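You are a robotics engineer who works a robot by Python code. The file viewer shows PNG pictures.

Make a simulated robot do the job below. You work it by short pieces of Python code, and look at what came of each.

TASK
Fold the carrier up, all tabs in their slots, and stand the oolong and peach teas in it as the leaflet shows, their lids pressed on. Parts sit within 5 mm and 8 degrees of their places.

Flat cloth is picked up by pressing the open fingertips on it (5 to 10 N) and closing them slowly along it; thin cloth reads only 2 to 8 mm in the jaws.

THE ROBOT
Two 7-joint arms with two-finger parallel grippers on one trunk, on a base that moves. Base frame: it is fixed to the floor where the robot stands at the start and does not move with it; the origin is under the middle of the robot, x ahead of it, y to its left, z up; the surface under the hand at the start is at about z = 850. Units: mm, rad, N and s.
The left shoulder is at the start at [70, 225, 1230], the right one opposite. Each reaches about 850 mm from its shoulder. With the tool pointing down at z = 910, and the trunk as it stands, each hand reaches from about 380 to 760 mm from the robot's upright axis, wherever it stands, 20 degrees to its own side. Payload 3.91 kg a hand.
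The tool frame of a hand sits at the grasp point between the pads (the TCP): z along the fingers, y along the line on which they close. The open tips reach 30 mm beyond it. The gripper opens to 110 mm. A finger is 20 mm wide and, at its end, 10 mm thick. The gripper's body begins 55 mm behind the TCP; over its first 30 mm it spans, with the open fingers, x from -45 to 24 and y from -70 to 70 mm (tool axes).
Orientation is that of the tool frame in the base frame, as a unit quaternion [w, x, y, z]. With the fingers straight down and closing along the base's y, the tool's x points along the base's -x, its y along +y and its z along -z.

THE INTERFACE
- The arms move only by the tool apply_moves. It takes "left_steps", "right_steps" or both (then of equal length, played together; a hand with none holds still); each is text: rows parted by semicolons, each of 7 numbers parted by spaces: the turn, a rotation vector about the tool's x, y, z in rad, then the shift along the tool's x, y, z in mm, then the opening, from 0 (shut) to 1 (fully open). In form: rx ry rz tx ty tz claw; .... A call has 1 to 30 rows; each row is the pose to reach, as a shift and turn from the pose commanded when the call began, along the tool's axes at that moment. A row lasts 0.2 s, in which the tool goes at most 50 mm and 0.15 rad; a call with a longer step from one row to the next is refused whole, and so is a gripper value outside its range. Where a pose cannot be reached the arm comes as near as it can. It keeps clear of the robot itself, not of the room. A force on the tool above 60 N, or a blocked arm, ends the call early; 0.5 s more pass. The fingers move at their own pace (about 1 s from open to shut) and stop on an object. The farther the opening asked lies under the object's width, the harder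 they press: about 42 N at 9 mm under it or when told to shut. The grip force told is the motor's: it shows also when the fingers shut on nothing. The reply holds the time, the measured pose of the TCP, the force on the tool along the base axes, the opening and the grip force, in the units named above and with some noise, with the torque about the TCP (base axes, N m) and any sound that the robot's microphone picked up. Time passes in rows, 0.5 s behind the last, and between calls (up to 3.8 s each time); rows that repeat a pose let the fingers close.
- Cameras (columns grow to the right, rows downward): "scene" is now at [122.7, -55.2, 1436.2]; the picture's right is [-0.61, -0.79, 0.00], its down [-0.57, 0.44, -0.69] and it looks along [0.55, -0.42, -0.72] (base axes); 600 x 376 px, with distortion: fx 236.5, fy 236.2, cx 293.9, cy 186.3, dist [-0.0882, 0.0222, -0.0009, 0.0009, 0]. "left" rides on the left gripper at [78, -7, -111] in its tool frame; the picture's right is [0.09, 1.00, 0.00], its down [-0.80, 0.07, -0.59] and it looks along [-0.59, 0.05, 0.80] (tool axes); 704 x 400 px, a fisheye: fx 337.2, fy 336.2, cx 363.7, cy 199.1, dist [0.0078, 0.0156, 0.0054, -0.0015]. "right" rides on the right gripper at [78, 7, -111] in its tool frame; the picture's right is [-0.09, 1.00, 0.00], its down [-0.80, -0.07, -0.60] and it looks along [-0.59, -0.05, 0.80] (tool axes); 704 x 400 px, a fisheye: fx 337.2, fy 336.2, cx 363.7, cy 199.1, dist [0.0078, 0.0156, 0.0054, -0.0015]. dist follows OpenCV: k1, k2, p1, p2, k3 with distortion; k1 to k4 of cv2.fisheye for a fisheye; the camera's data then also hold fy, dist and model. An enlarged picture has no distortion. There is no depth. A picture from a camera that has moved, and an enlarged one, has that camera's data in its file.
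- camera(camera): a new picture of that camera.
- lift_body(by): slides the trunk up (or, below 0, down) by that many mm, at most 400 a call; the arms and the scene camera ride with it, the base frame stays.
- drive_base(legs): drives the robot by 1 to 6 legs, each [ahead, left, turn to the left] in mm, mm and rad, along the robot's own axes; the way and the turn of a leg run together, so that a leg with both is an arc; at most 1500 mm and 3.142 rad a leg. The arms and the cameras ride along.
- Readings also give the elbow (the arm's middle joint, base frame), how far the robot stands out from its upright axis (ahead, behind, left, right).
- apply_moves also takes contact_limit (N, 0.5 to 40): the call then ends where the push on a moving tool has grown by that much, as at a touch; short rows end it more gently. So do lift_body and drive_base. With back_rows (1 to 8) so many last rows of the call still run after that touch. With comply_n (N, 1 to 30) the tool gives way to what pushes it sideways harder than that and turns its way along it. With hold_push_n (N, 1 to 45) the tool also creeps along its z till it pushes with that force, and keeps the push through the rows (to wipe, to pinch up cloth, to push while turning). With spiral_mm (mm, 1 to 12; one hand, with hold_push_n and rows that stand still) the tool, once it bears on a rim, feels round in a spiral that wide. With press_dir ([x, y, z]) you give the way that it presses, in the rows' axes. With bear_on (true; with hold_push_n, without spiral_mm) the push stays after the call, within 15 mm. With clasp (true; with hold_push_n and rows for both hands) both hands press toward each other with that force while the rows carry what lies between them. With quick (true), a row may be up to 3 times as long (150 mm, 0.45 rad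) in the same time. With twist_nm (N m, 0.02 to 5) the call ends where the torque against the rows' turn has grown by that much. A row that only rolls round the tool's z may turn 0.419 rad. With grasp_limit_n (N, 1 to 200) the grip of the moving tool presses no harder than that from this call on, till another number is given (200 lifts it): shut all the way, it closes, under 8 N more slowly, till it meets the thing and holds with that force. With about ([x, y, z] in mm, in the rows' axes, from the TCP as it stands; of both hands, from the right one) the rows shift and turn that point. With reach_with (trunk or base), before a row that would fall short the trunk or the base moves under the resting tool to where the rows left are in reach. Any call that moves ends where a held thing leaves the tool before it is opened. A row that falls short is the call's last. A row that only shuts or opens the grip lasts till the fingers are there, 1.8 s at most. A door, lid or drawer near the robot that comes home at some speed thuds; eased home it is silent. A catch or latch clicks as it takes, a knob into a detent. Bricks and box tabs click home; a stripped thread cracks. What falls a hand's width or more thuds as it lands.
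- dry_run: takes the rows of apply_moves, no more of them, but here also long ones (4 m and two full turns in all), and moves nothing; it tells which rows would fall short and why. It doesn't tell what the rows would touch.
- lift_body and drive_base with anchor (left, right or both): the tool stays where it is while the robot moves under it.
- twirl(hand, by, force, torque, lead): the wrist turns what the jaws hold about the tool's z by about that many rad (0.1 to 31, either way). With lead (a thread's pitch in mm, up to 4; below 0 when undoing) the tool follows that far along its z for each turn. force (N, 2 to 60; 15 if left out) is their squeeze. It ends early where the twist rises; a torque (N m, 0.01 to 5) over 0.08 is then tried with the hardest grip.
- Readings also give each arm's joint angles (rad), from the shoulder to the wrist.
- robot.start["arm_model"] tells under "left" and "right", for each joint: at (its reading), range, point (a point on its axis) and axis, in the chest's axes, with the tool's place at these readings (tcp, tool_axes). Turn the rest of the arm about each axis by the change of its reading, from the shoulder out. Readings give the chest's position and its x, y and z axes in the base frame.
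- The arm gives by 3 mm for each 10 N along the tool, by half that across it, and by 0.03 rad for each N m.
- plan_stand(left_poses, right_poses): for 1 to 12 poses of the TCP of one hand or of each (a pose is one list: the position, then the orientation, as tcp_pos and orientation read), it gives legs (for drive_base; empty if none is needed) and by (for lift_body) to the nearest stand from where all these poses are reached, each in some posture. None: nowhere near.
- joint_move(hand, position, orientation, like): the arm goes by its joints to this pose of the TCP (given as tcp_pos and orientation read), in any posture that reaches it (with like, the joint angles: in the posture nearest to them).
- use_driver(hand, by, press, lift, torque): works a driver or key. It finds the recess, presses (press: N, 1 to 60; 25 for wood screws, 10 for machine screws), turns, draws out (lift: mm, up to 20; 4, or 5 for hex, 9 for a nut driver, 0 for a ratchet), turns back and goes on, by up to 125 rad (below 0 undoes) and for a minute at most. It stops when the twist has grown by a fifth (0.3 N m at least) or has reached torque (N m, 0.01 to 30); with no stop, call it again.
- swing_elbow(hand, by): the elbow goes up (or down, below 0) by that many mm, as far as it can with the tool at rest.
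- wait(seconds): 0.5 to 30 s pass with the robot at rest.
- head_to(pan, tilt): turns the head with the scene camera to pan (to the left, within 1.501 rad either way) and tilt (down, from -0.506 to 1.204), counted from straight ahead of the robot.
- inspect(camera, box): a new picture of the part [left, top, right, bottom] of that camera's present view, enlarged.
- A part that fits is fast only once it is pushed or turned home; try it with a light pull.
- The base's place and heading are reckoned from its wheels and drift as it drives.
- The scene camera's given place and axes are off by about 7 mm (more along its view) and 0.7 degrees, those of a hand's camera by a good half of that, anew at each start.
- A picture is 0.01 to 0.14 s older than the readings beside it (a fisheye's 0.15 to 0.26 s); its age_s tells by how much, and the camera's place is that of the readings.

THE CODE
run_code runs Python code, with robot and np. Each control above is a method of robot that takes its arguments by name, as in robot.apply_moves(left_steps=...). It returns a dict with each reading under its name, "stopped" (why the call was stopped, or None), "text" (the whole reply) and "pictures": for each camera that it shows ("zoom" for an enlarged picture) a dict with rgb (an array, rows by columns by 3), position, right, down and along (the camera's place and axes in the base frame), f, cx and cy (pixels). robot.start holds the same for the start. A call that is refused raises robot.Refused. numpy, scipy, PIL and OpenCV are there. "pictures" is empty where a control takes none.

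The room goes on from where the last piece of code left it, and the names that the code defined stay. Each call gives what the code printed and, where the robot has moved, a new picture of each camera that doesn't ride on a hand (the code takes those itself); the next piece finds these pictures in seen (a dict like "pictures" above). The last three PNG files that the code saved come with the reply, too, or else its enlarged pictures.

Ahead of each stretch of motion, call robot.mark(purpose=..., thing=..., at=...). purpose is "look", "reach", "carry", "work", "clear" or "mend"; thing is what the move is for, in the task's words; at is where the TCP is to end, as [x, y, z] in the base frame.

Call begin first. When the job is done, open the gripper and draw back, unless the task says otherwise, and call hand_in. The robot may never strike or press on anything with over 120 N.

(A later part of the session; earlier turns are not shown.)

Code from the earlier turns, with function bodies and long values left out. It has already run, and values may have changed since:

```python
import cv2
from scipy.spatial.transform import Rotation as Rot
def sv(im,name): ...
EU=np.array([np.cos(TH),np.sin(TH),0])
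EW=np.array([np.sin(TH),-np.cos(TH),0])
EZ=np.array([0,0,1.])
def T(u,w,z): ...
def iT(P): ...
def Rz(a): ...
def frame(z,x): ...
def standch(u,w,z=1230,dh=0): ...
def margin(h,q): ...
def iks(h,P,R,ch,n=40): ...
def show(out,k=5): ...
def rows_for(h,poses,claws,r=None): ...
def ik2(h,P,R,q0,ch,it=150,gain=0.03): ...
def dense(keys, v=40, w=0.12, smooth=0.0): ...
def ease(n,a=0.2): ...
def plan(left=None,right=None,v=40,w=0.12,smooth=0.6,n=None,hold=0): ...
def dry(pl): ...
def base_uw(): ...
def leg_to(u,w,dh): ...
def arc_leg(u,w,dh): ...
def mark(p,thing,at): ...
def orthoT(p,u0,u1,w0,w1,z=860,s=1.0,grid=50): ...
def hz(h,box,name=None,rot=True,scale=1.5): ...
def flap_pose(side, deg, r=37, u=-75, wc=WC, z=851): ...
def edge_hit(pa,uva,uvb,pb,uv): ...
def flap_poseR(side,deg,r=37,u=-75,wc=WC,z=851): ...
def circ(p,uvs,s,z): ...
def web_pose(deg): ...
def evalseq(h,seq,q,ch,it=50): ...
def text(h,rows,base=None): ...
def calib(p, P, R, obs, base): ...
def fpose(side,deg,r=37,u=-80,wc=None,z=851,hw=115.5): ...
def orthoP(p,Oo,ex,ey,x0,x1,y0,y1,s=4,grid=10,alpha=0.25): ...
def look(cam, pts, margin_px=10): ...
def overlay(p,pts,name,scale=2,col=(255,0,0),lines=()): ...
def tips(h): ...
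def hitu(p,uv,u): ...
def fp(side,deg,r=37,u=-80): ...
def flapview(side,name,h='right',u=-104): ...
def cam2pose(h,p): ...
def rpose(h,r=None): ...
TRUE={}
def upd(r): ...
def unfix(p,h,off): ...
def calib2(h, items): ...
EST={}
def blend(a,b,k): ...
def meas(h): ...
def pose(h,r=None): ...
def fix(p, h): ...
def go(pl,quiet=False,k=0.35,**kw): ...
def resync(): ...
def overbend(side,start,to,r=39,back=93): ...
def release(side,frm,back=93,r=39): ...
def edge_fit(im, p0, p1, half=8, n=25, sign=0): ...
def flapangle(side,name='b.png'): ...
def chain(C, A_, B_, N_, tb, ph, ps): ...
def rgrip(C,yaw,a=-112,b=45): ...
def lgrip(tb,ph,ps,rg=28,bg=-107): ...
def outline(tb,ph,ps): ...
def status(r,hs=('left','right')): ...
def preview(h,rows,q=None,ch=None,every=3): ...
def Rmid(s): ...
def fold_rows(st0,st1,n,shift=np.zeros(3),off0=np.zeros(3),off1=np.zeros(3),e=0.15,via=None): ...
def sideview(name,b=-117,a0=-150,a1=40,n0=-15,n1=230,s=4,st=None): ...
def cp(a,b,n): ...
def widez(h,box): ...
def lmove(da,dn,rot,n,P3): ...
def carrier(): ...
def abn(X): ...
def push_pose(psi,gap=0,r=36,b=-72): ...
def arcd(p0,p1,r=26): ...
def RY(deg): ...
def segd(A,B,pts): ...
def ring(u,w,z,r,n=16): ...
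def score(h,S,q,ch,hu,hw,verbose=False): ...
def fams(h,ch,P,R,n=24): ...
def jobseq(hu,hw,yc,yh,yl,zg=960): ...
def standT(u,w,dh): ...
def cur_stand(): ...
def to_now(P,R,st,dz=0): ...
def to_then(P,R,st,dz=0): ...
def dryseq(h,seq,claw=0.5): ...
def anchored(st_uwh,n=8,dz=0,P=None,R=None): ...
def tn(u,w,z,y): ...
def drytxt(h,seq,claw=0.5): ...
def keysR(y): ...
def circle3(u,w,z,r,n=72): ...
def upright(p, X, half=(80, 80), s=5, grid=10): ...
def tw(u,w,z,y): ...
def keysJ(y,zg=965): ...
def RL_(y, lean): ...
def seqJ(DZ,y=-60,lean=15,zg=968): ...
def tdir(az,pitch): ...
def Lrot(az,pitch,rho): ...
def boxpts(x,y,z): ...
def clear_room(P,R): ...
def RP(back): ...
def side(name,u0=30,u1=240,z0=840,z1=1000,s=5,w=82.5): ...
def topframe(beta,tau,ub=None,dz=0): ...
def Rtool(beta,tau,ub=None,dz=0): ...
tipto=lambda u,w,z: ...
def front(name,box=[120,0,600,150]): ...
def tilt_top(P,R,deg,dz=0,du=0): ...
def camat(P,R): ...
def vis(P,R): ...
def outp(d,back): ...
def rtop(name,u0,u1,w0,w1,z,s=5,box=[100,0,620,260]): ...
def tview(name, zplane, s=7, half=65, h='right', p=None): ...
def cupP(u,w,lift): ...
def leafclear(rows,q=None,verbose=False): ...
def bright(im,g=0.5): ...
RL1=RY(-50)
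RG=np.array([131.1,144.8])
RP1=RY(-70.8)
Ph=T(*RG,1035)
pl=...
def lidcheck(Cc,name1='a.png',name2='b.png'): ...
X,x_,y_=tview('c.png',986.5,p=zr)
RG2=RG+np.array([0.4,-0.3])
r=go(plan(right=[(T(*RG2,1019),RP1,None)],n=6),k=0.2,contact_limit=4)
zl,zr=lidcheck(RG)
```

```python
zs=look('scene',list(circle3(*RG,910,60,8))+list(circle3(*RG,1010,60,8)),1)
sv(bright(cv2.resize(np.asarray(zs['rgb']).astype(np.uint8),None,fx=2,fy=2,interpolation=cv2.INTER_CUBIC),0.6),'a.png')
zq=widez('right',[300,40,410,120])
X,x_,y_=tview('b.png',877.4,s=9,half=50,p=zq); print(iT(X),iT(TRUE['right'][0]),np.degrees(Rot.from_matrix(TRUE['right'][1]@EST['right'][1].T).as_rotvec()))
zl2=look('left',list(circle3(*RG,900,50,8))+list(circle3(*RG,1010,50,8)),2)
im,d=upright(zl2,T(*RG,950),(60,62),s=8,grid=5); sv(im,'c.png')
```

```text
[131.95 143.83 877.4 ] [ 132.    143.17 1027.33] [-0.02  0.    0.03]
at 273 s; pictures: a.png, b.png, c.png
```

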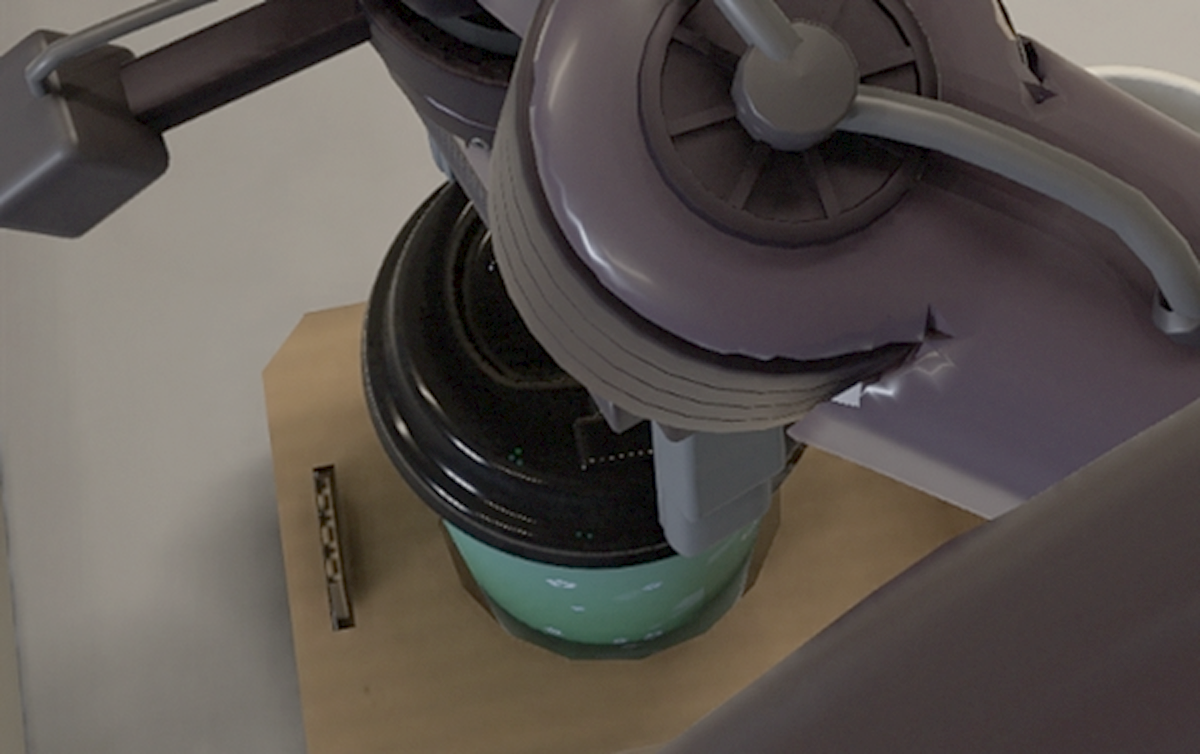

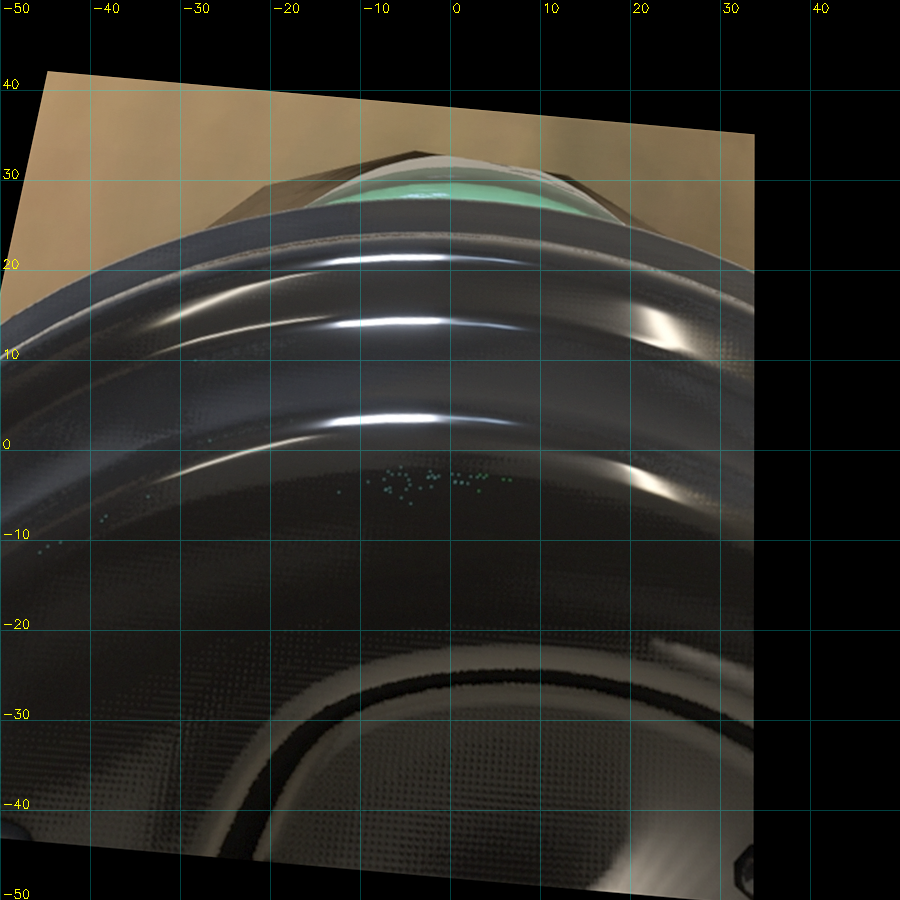

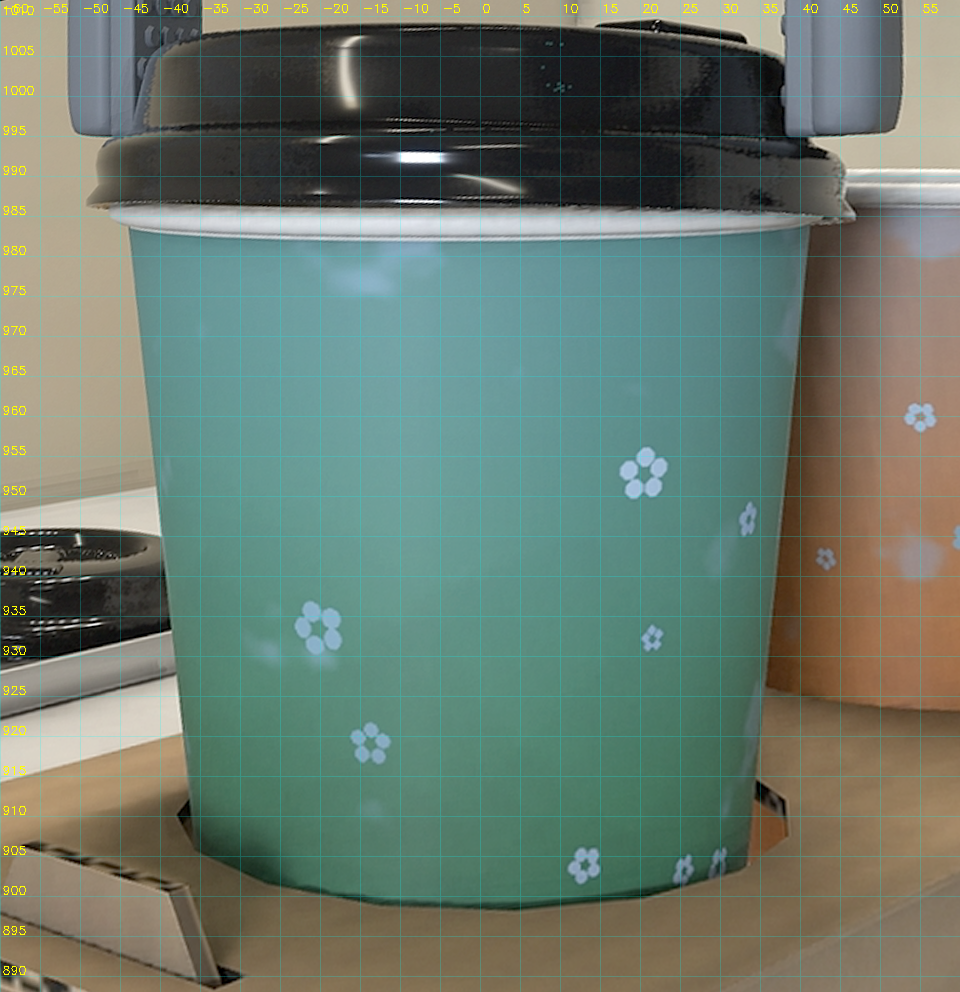

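```python
Pc=T(131.9,143.6,1027.4)+1.2*x_
r=go(plan(right=[(Pc,RP1,None),(Pc-4.0*EZ,RP1,None)],v=1.3,smooth=0,hold=2),k=0.0)
zl,zr=lidcheck(RG)
```

```text
t 275.0 stopped: None
  right uwz [ 129.6  142.8 1024.2] F [1.2 1.2 4.4] M [-0.06 -0.03 -0.03] w 83.4 g 7.0 q [-0.4   0.28 -0.18  2.26  0.66 -1.87  1.52] elb [-105.  392. 1144.]
  * left_mean force : [ 0.51  0.04 -0.07]
  * right_mean force : [0.7  0.11 3.1 ]
  est {'right': array([ 131.5,  142.5, 1023.4])}
side dir [-0.77  0.64]
at 275 s; pictures: scene, a.png, b.png
```

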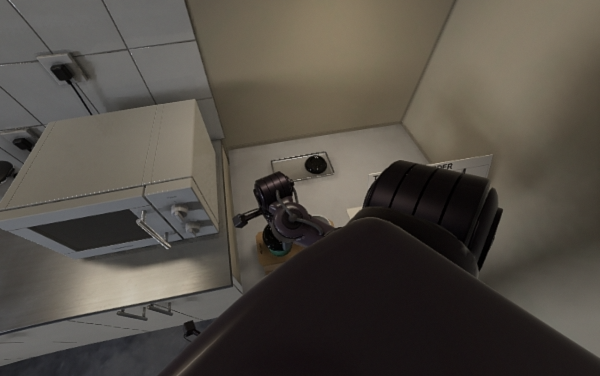

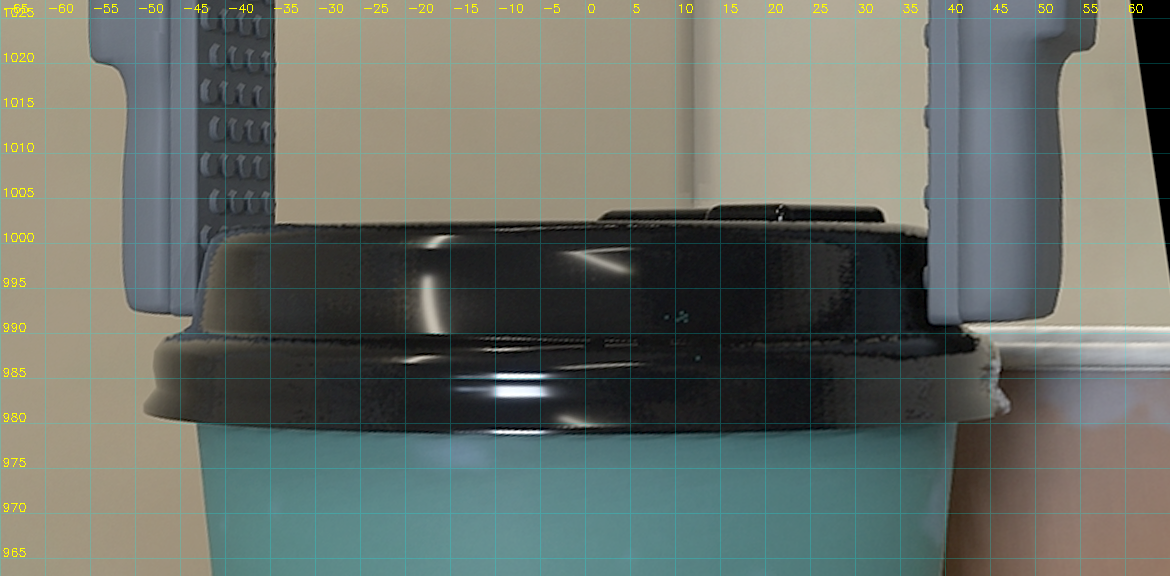

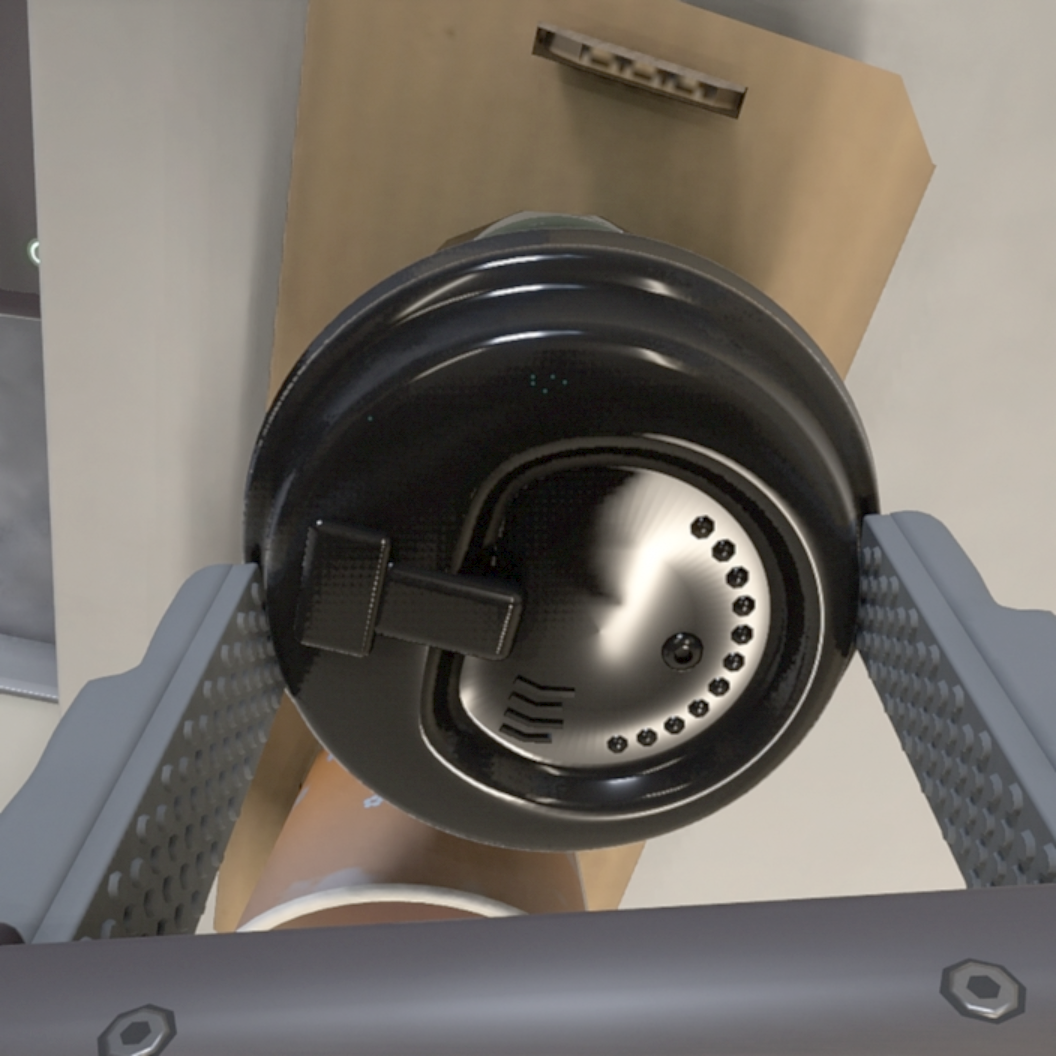

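```python
PR,RR=pose('right')
r=go(plan(right=[(PR-4.5*EZ,RP1,None)],n=4,hold=2),k=0.0)
zl,zr=lidcheck(RG)
```

```text
t 276.2 stopped: None
  right uwz [ 129.6  142.9 1023.7] F [-0.2  1.8 11.6] M [-0.06  0.   -0.01] w 83.5 g 7.2 q [-0.4   0.28 -0.18  2.26  0.66 -1.86  1.52] elb [-107.  392. 1144.]
  * left_mean force : [-0.49 -0.01  0.09]
  * right_mean force : [ 0.11  1.49 12.74]
  est {'right': array([ 131.5,  142.5, 1018.9])}
side dir [-0.77  0.64]
at 276 s; pictures: scene, a.png, b.png
```

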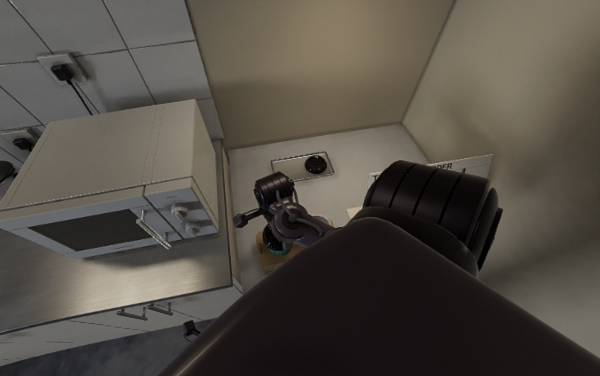

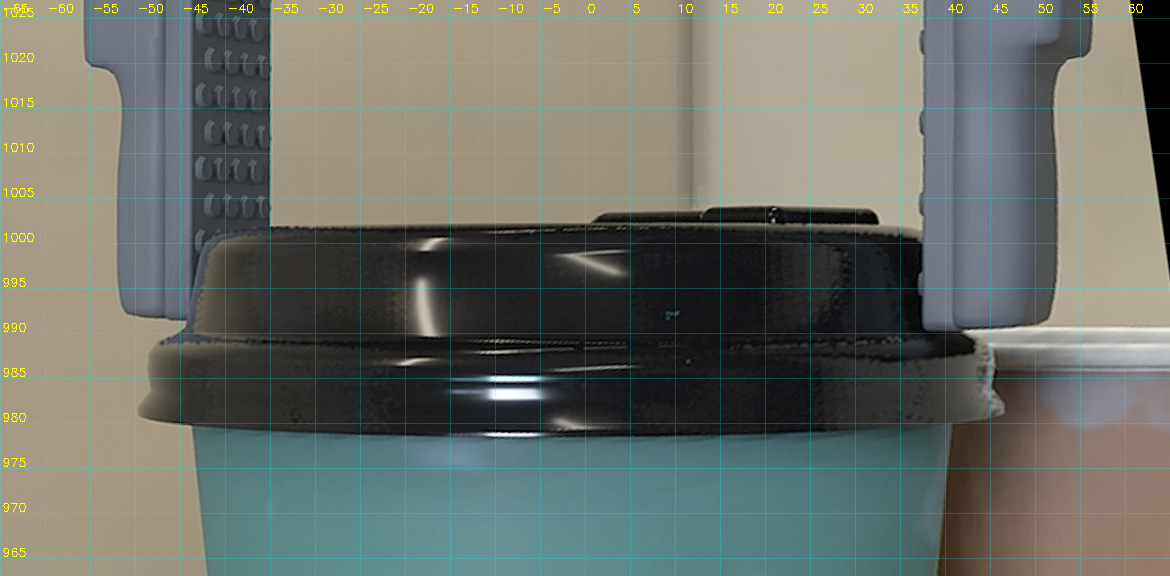

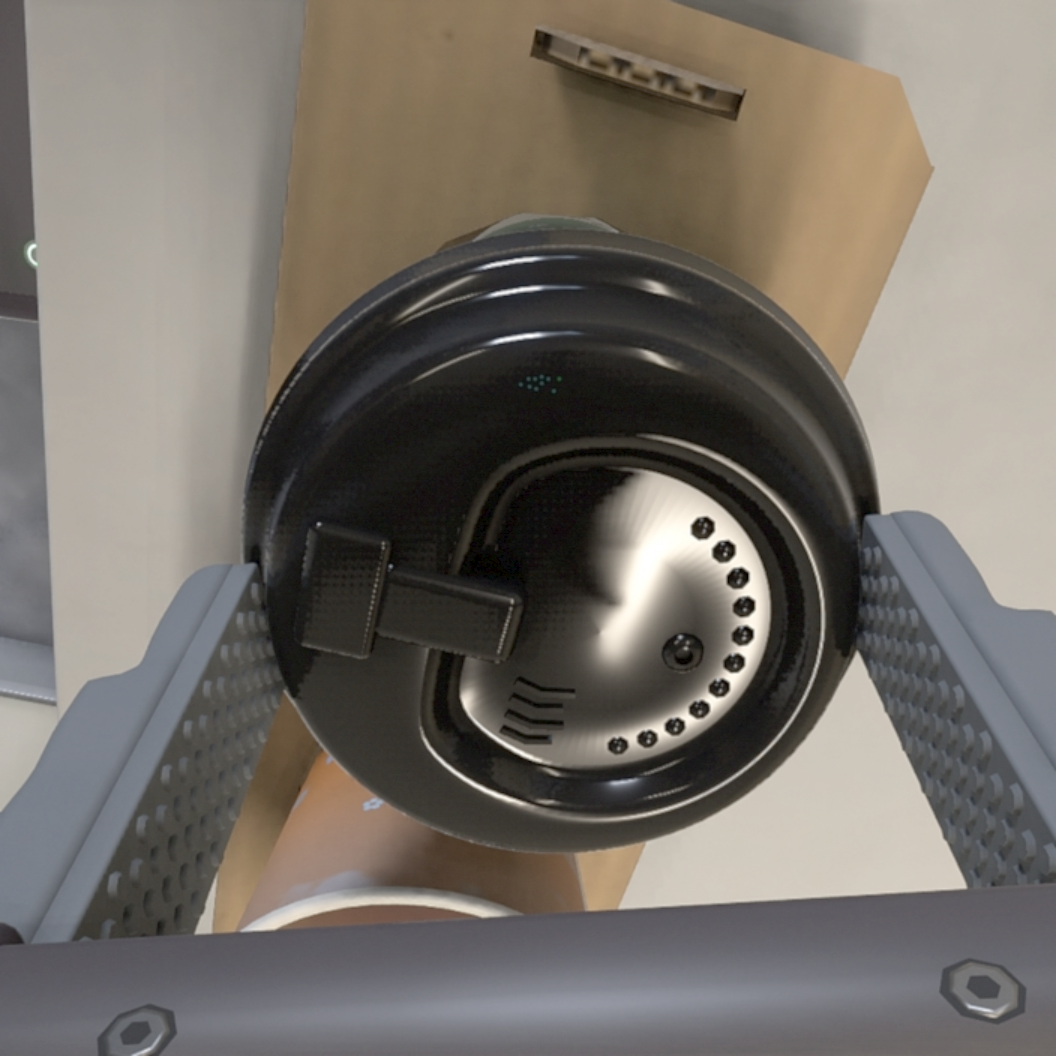

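```python
PR,RR=pose('right')
r=go(plan(right=[(PR-3.5*EZ,RP1,None)],n=4,hold=2),k=0.0)
zl,zr=lidcheck(RG)
```

```text
t 277.5 stopped: None
  right uwz [ 129.5  142.2 1023.6] F [-1.2  2.1 20.7] M [-0.14 -0.24  0.05] w 83.7 g 8.0 q [-0.39  0.27 -0.17  2.25  0.66 -1.87  1.51] elb [-108.  390. 1143.]
  * left_mean force : [-0.24  0.24  0.49]
  * right_mean force : [-0.79  1.64 20.94]
  * heard : snap
  est {'right': array([ 130. ,  142. , 1023.8])}
side dir [-0.77  0.64]
at 278 s; pictures: scene, a.png, b.png
```

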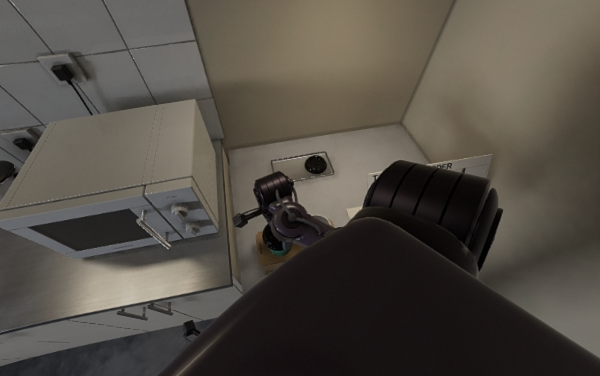

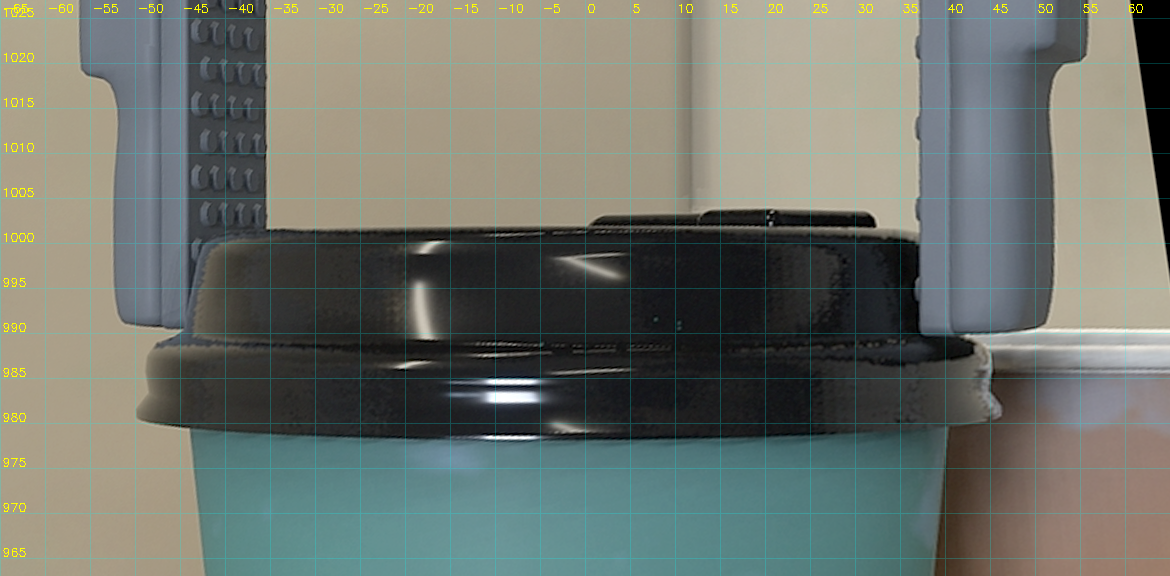

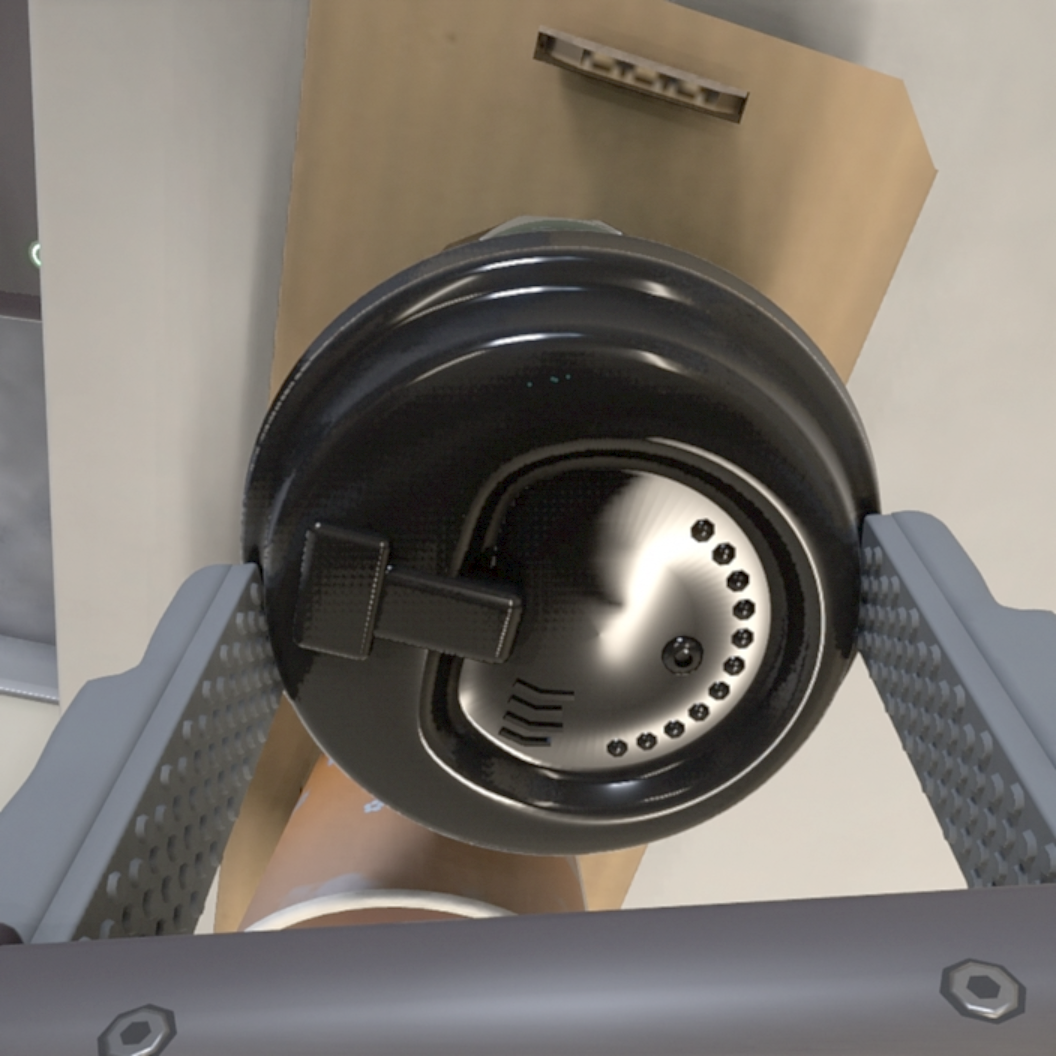

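```python
EST['right']=(T(131.5,142.5,1015.4),RP1)
Pz=T(131.5,142.8,1025.2)
r=go(plan(right=[(Pz,RP1,None)],n=4,hold=3),k=0.0)
zl,zr=lidcheck(RG)
```

```text
t 279.0 stopped: None
  right uwz [ 129.7  142.6 1023.9] F [-0.2 -1.1 -2.3] M [-0.01 -0.07 -0.01] w 83.8 g 8.0 q [-0.4   0.28 -0.18  2.26  0.66 -1.87  1.52] elb [-106.  392. 1147.]
  * left_mean force : [-0.33  0.22  0.11]
  * right_mean force : [-0.89 -0.34 -1.51]
  est {'right': array([ 131.5,  142.8, 1025.2])}
side dir [-0.77  0.64]
at 279 s; pictures: scene, a.png, b.png
```

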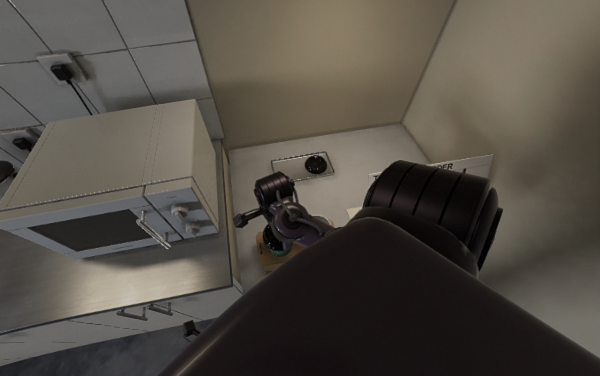

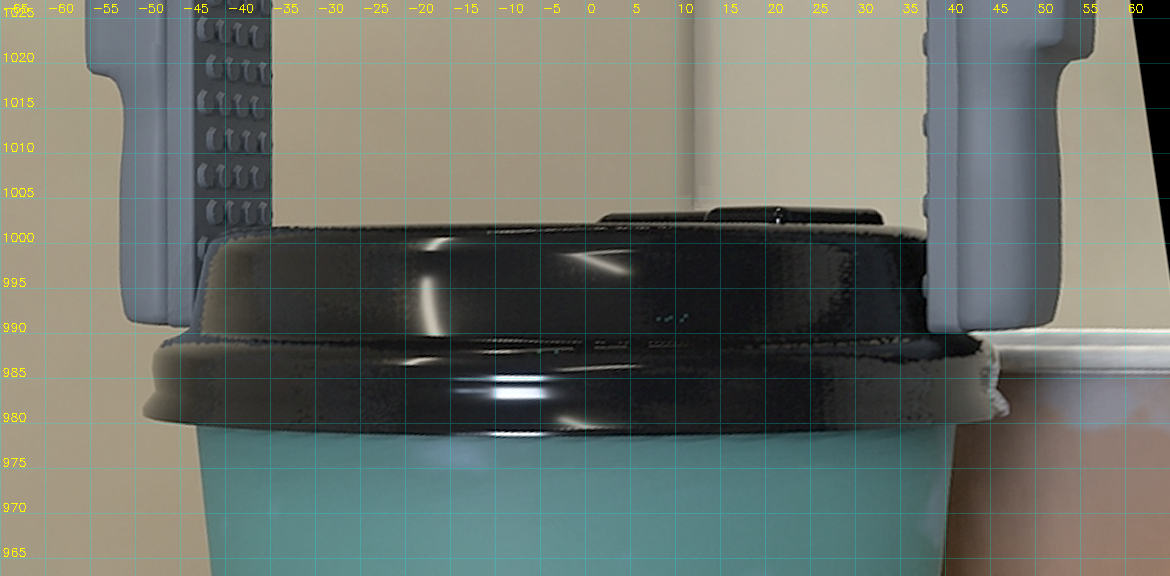

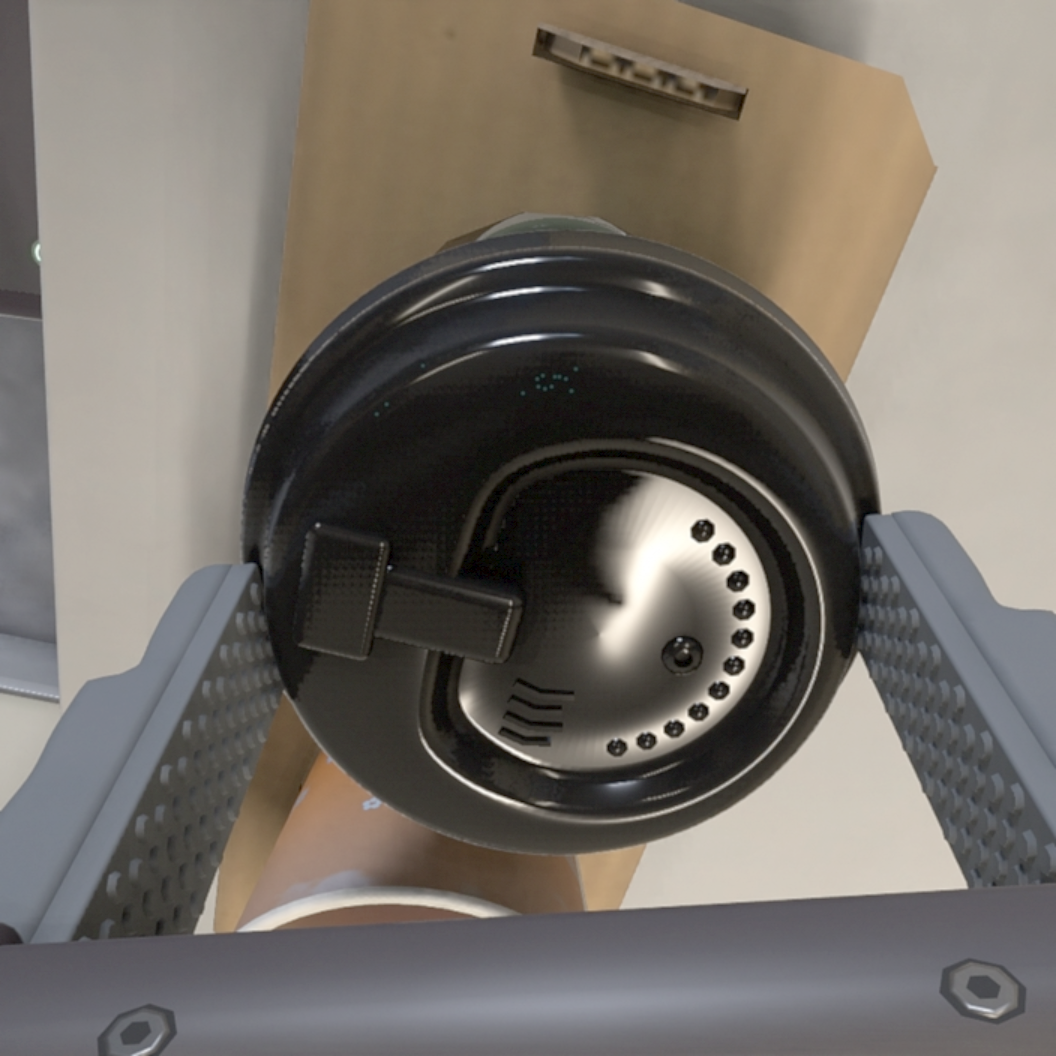

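```python
PR,RR=pose('right'); Pd=PR-0.5*EZ
L2=np.array([467.2,356.1]); RL2=RY(-108); Pab=T(*L2,922)
pl=plan(right=[(Pd+20*EZ,RP1,0.92),(T(250,205,1042),RY(-82),0.92),(T(425,330,965),RY(-104),0.92),(Pab,RL2,0.92)],v=36,smooth=0.25,hold=2)
for (P,R,c) in pl['right']: print(iT(P).round(),'tips',[iT(P+R@np.array([0,s*(0.92*55+7),30])).round() for s in (-1,1)])
print(leafclear(pl['right'])); r=dry({'right':pl['right']+[(T(*L2,892),RL2,0.92)]})
```

```text
[ 132.  143. 1026.] tips [array([ 77., 162., 996.]), array([186., 124., 996.])]
[ 132.  143. 1029.] tips [array([ 77., 162., 999.]), array([186., 124., 999.])]
[ 132.  143. 1033.] tips [array([  77.,  162., 1003.]), array([ 186.,  124., 1003.])]
[ 132.  143. 1038.] tips [array([  77.,  162., 1008.]), array([ 186.,  124., 1008.])]
[ 132.  143. 1043.] tips [array([  78.,  162., 1013.]), array([ 186.,  124., 1013.])]
[ 153.  154. 1044.] tips [array([  98.,  171., 1014.]), array([ 208.,  137., 1014.])]
[ 184.  171. 1043.] tips [array([ 129.,  185., 1013.]), array([ 240.,  156., 1013.])]
[ 216.  187. 1043.] tips [array([ 159.,  198., 1013.]), array([ 272.,  176., 1013.])]
[ 246.  203. 1041.] tips [array([ 189.,  212., 1011.]), array([ 303.,  195., 1011.])]
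[ 274.  222. 1031.] tips [array([ 217.,  227., 1001.]), array([ 331.,  217., 1001.])]
[ 301.  241. 1020.] tips [array([243., 243., 990.]), array([359., 240., 990.])]
[ 328.  261. 1008.] tips [array([270., 259., 978.]), array([386., 263., 978.])]
[355. 280. 996.] tips [array([298., 275., 966.]), array([412., 285., 966.])]
[382. 299. 984.] tips [array([325., 291., 954.]), array([439., 308., 954.])]
[409. 319. 972.] tips [array([353., 307., 942.]), array([465., 330., 942.])]
[434. 335. 956.] tips [array([378., 321., 926.]), array([489., 350., 926.])]
[451. 346. 939.] tips [array([396., 330., 909.]), array([506., 362., 909.])]
[462. 353. 927.] tips [array([407., 336., 897.]), array([517., 370., 897.])]
[467. 356. 922.] tips [array([412., 338., 892.]), array([522., 374., 892.])]
[467. 356. 922.] tips [array([412., 338., 892.]), array([522., 374., 892.])]
[467. 356. 922.] tips [array([412., 338., 892.]), array([522., 374., 892.])]
(array([243., 243., 243., 243., 244., 236., 223., 207., 191., 175., 160., 147., 135., 126., 120., 118., 118., 120., 122., 122., 122.]), array([ 0.58,  0.43,  0.68,  0.67,  0.37, -1.36,  1.38]))
dry(22 rows): every row is in reach
at 279 s; pictures: scene
```

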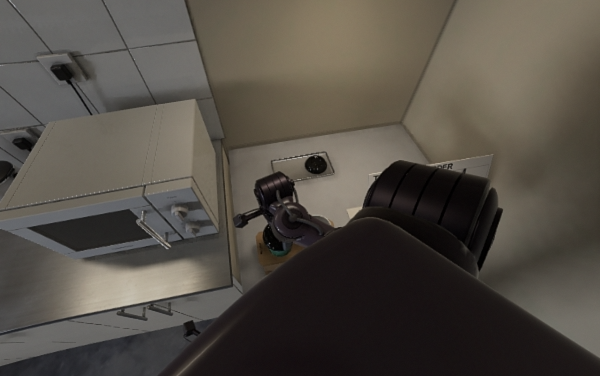

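```python
mark('clear','lid on the oolong tea',Pd+20*EZ)
r=go({'right':[(Pd,RP1,0.92)]},k=0.1)
pl=plan(right=[(Pd+20*EZ,RP1,0.92),(T(250,205,1042),RY(-82),0.92),(T(425,330,965),RY(-104),0.92),(Pab,RL2,0.92)],v=36,smooth=0.12,hold=2)
pl['right']=[(Pd+10*EZ,RP1,0.92),(Pd+19*EZ,RP1,0.92)]+[e for e in pl['right'] if np.linalg.norm((e[0]-Pd)[:2])>3]
print([tuple(map(float,iT(P).round())) for P,R,c in pl['right'][:6]]); r=dry(pl)
mark('reach','lid for the peach tea',Pab)
if 'every row' in r['text']: r=go(pl,k=0.3)
```

```text
t 280.1 stopped: None
  right uwz [ 129.8  142.8 1023.1] F [-0.4 -1.7  0. ] M [-0.01 -0.02  0.  ] w 100.8 g 0.0 q [-0.4   0.28 -0.18  2.26  0.66 -1.86  1.52] elb [-107.  393. 1144.]
  est {'right': array([ 131.4,  142.8, 1024.6])}
[(132.0, 143.0, 1035.0), (132.0, 143.0, 1044.0), (141.0, 148.0, 1044.0), (170.0, 163.0, 1044.0), (202.0, 180.0, 1043.0), (233.0, 196.0, 1042.0)]
dry(18 rows): every row is in reach
t 284.5 stopped: None
  right uwz [464.  358.9 922.6] F [-0.1 -0.2  0.4] M [0.04 0.04 0.02] w 100.8 g 0.1 q [ 0.58  0.4   0.72  0.71  0.52 -1.36  1.22] elb [ 128.  281. 1199.]
  * left_mean force : [ 0.06 -0.15 -0.06]
  * right_mean force : [ 0.2  -0.2   0.03]
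  est {'right': array([466.5, 356.9, 922.3])}
at 285 s; pictures: scene
```

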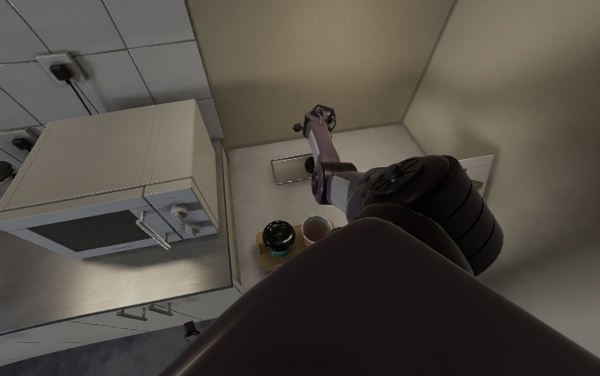

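```python
zr=look('right',list(circle3(*L2,851,62,8))+list(circle3(*L2,873,50,8)),2)
sv(np.hstack([bright(orthoT(zr,405,530,295,420,z=872,s=5.5,grid=10),0.55),bright(orthoT(zr,405,530,295,420,z=851.5,s=5.5,grid=10),0.55)]),'a.png')
zs=look('scene',[T(u,w,z) for u in (60,190) for w in (70,330) for z in (850,1010)],1)
sv(bright(orthoT(zs,40,200,60,330,z=984,s=4.5,grid=10),0.6),'b.png')
zl=look('left',[T(u,w,z) for u in (60,190) for w in (70,330) for z in (850,1020)],5)
im,d=upright(zl,T(130,190,935),(150,95),s=4,grid=0); sv(im,'c.png')
```

```text
at 285 s; pictures: a.png, b.png, c.png
```

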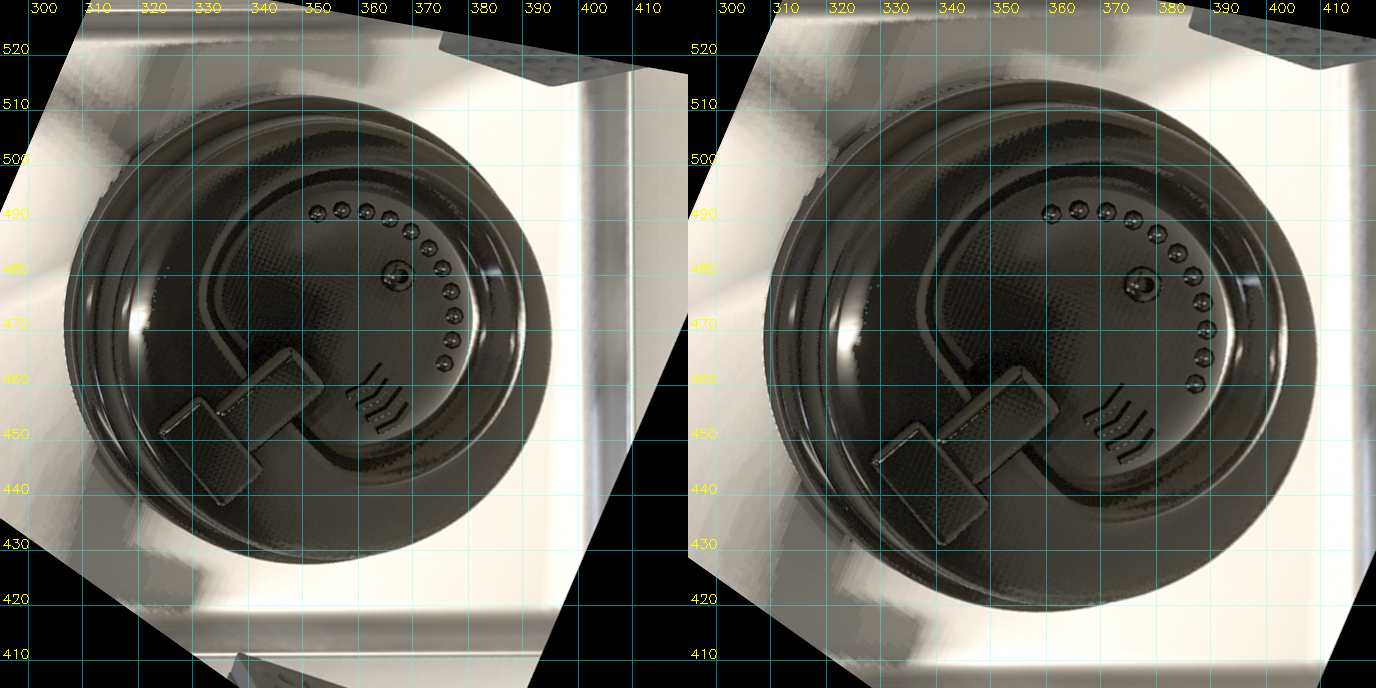

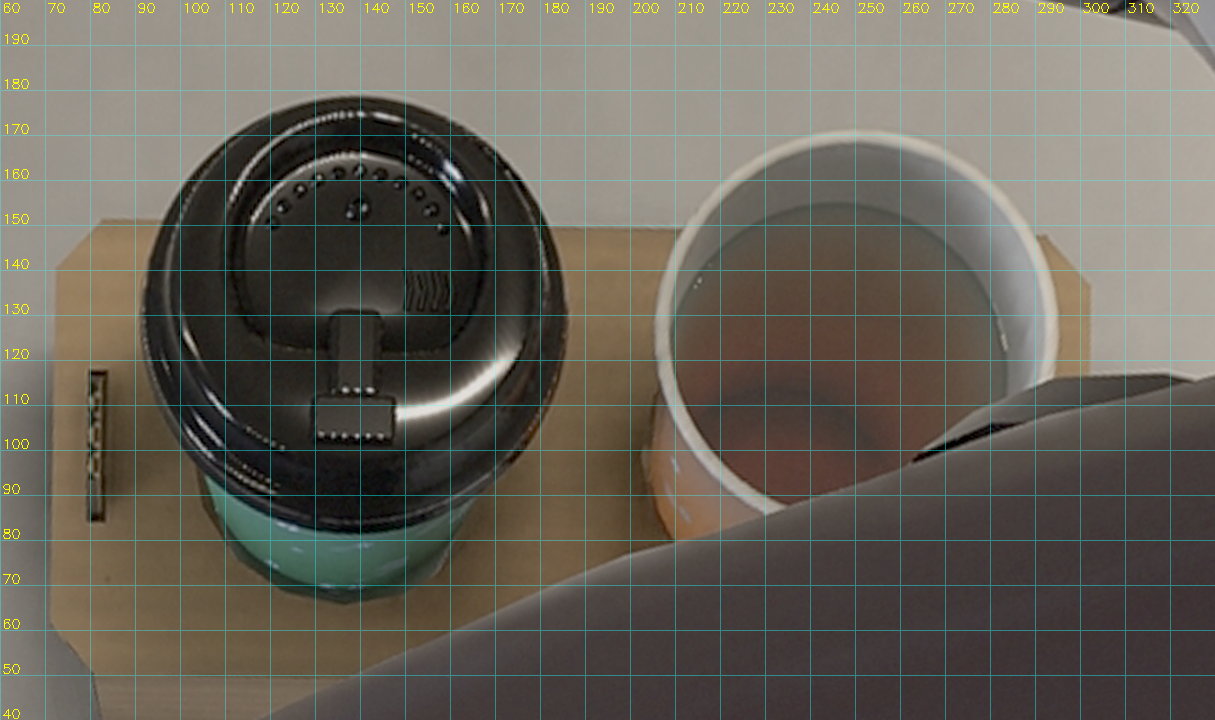

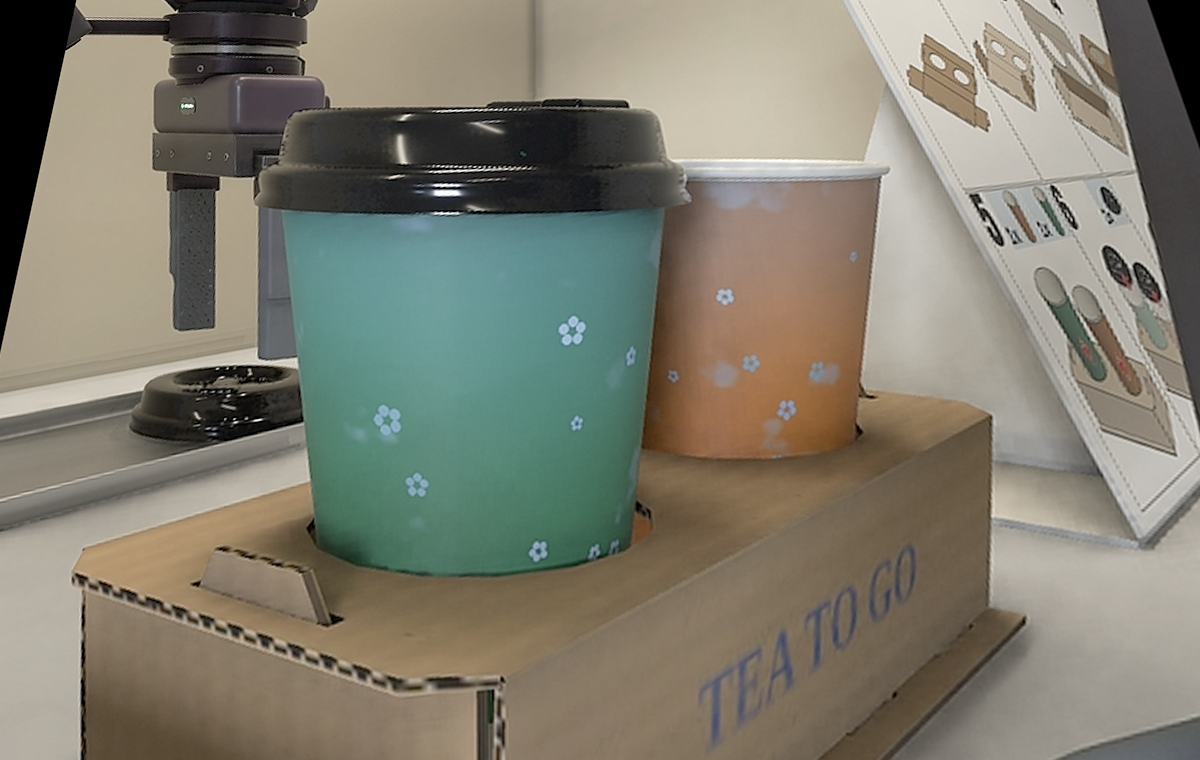

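```python
L2=np.array([467.7,355.9]); Pg=T(*L2,892.5)
mark('reach','lid for the peach tea',Pg)
pl=plan(right=[(Pg,RL2,0.9)],v=12)
pl['right']+=[(Pg,RL2,0.0)]
r=go(pl,k=0.2,grasp_limit_n=8)
zr=widez('right',[215,20,505,260]); X,x_,y_=tview('b.png',852.0,p=zr); print(iT(X))
```

```text
t 286.5 stopped: None
  right uwz [464.9 358.8 891.4] F [-0.4  0.8  0.2] M [ 0.01 -0.02  0.  ] w 95.0 g 11.3 q [ 0.64  0.44  0.74  0.51  0.45 -1.23  1.27] elb [ 144.  281. 1214.]
  est {'right': array([467.3, 356.3, 892.4])}
[467.29 356.24 852.  ]
at 286 s; pictures: scene, b.png
```

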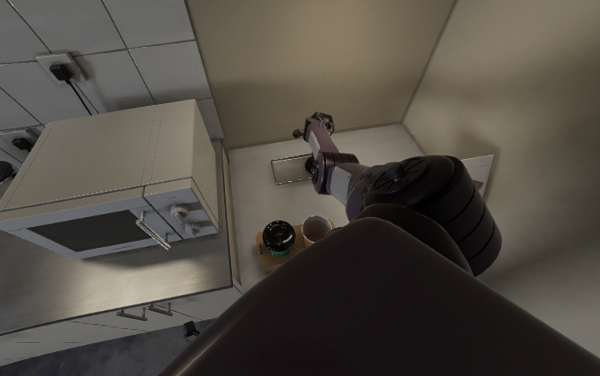

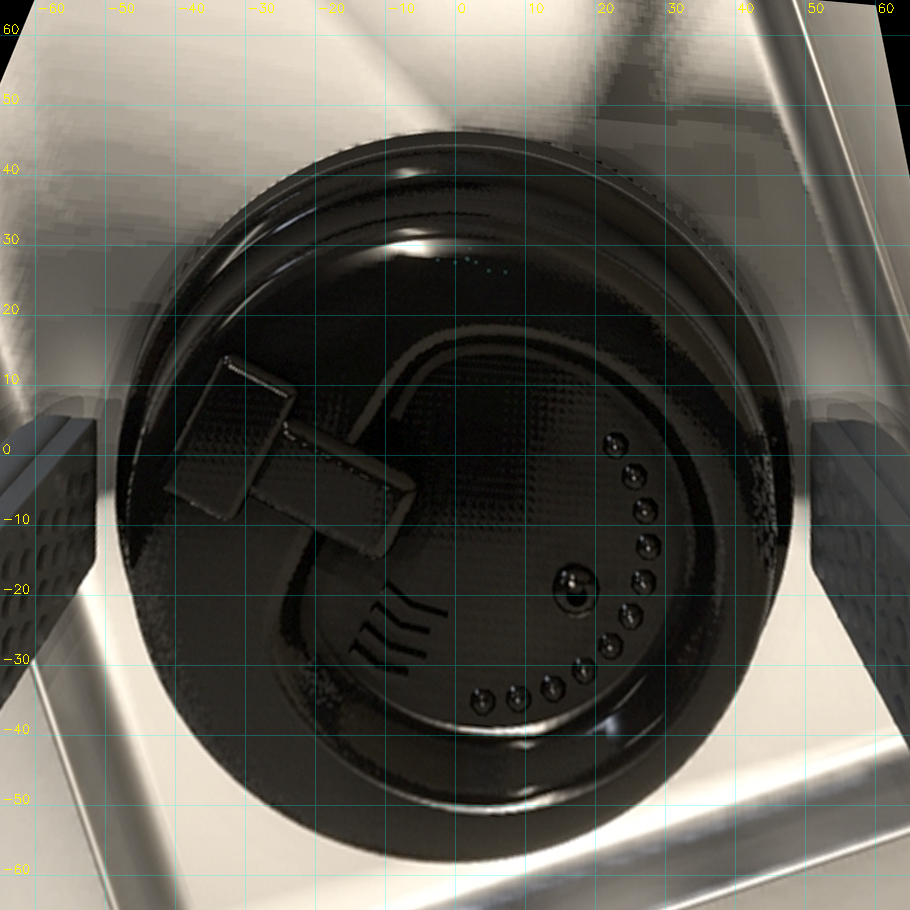

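```python
zr=widez('right',[215,20,505,260]); X,x_,y_=tview('a.png',861.0,p=zr)
zl=look('left',[T(u,w,z) for u in (420,530) for w in (300,410) for z in (845,950)],3)
im,d=upright(zl,T(*L2,885),(75,45),s=7,grid=5); sv(im,'b.png'); print(iT(TRUE['right'][0]))
```

```text
[466.9  355.88 893.59]
at 286 s; pictures: a.png, b.png
```

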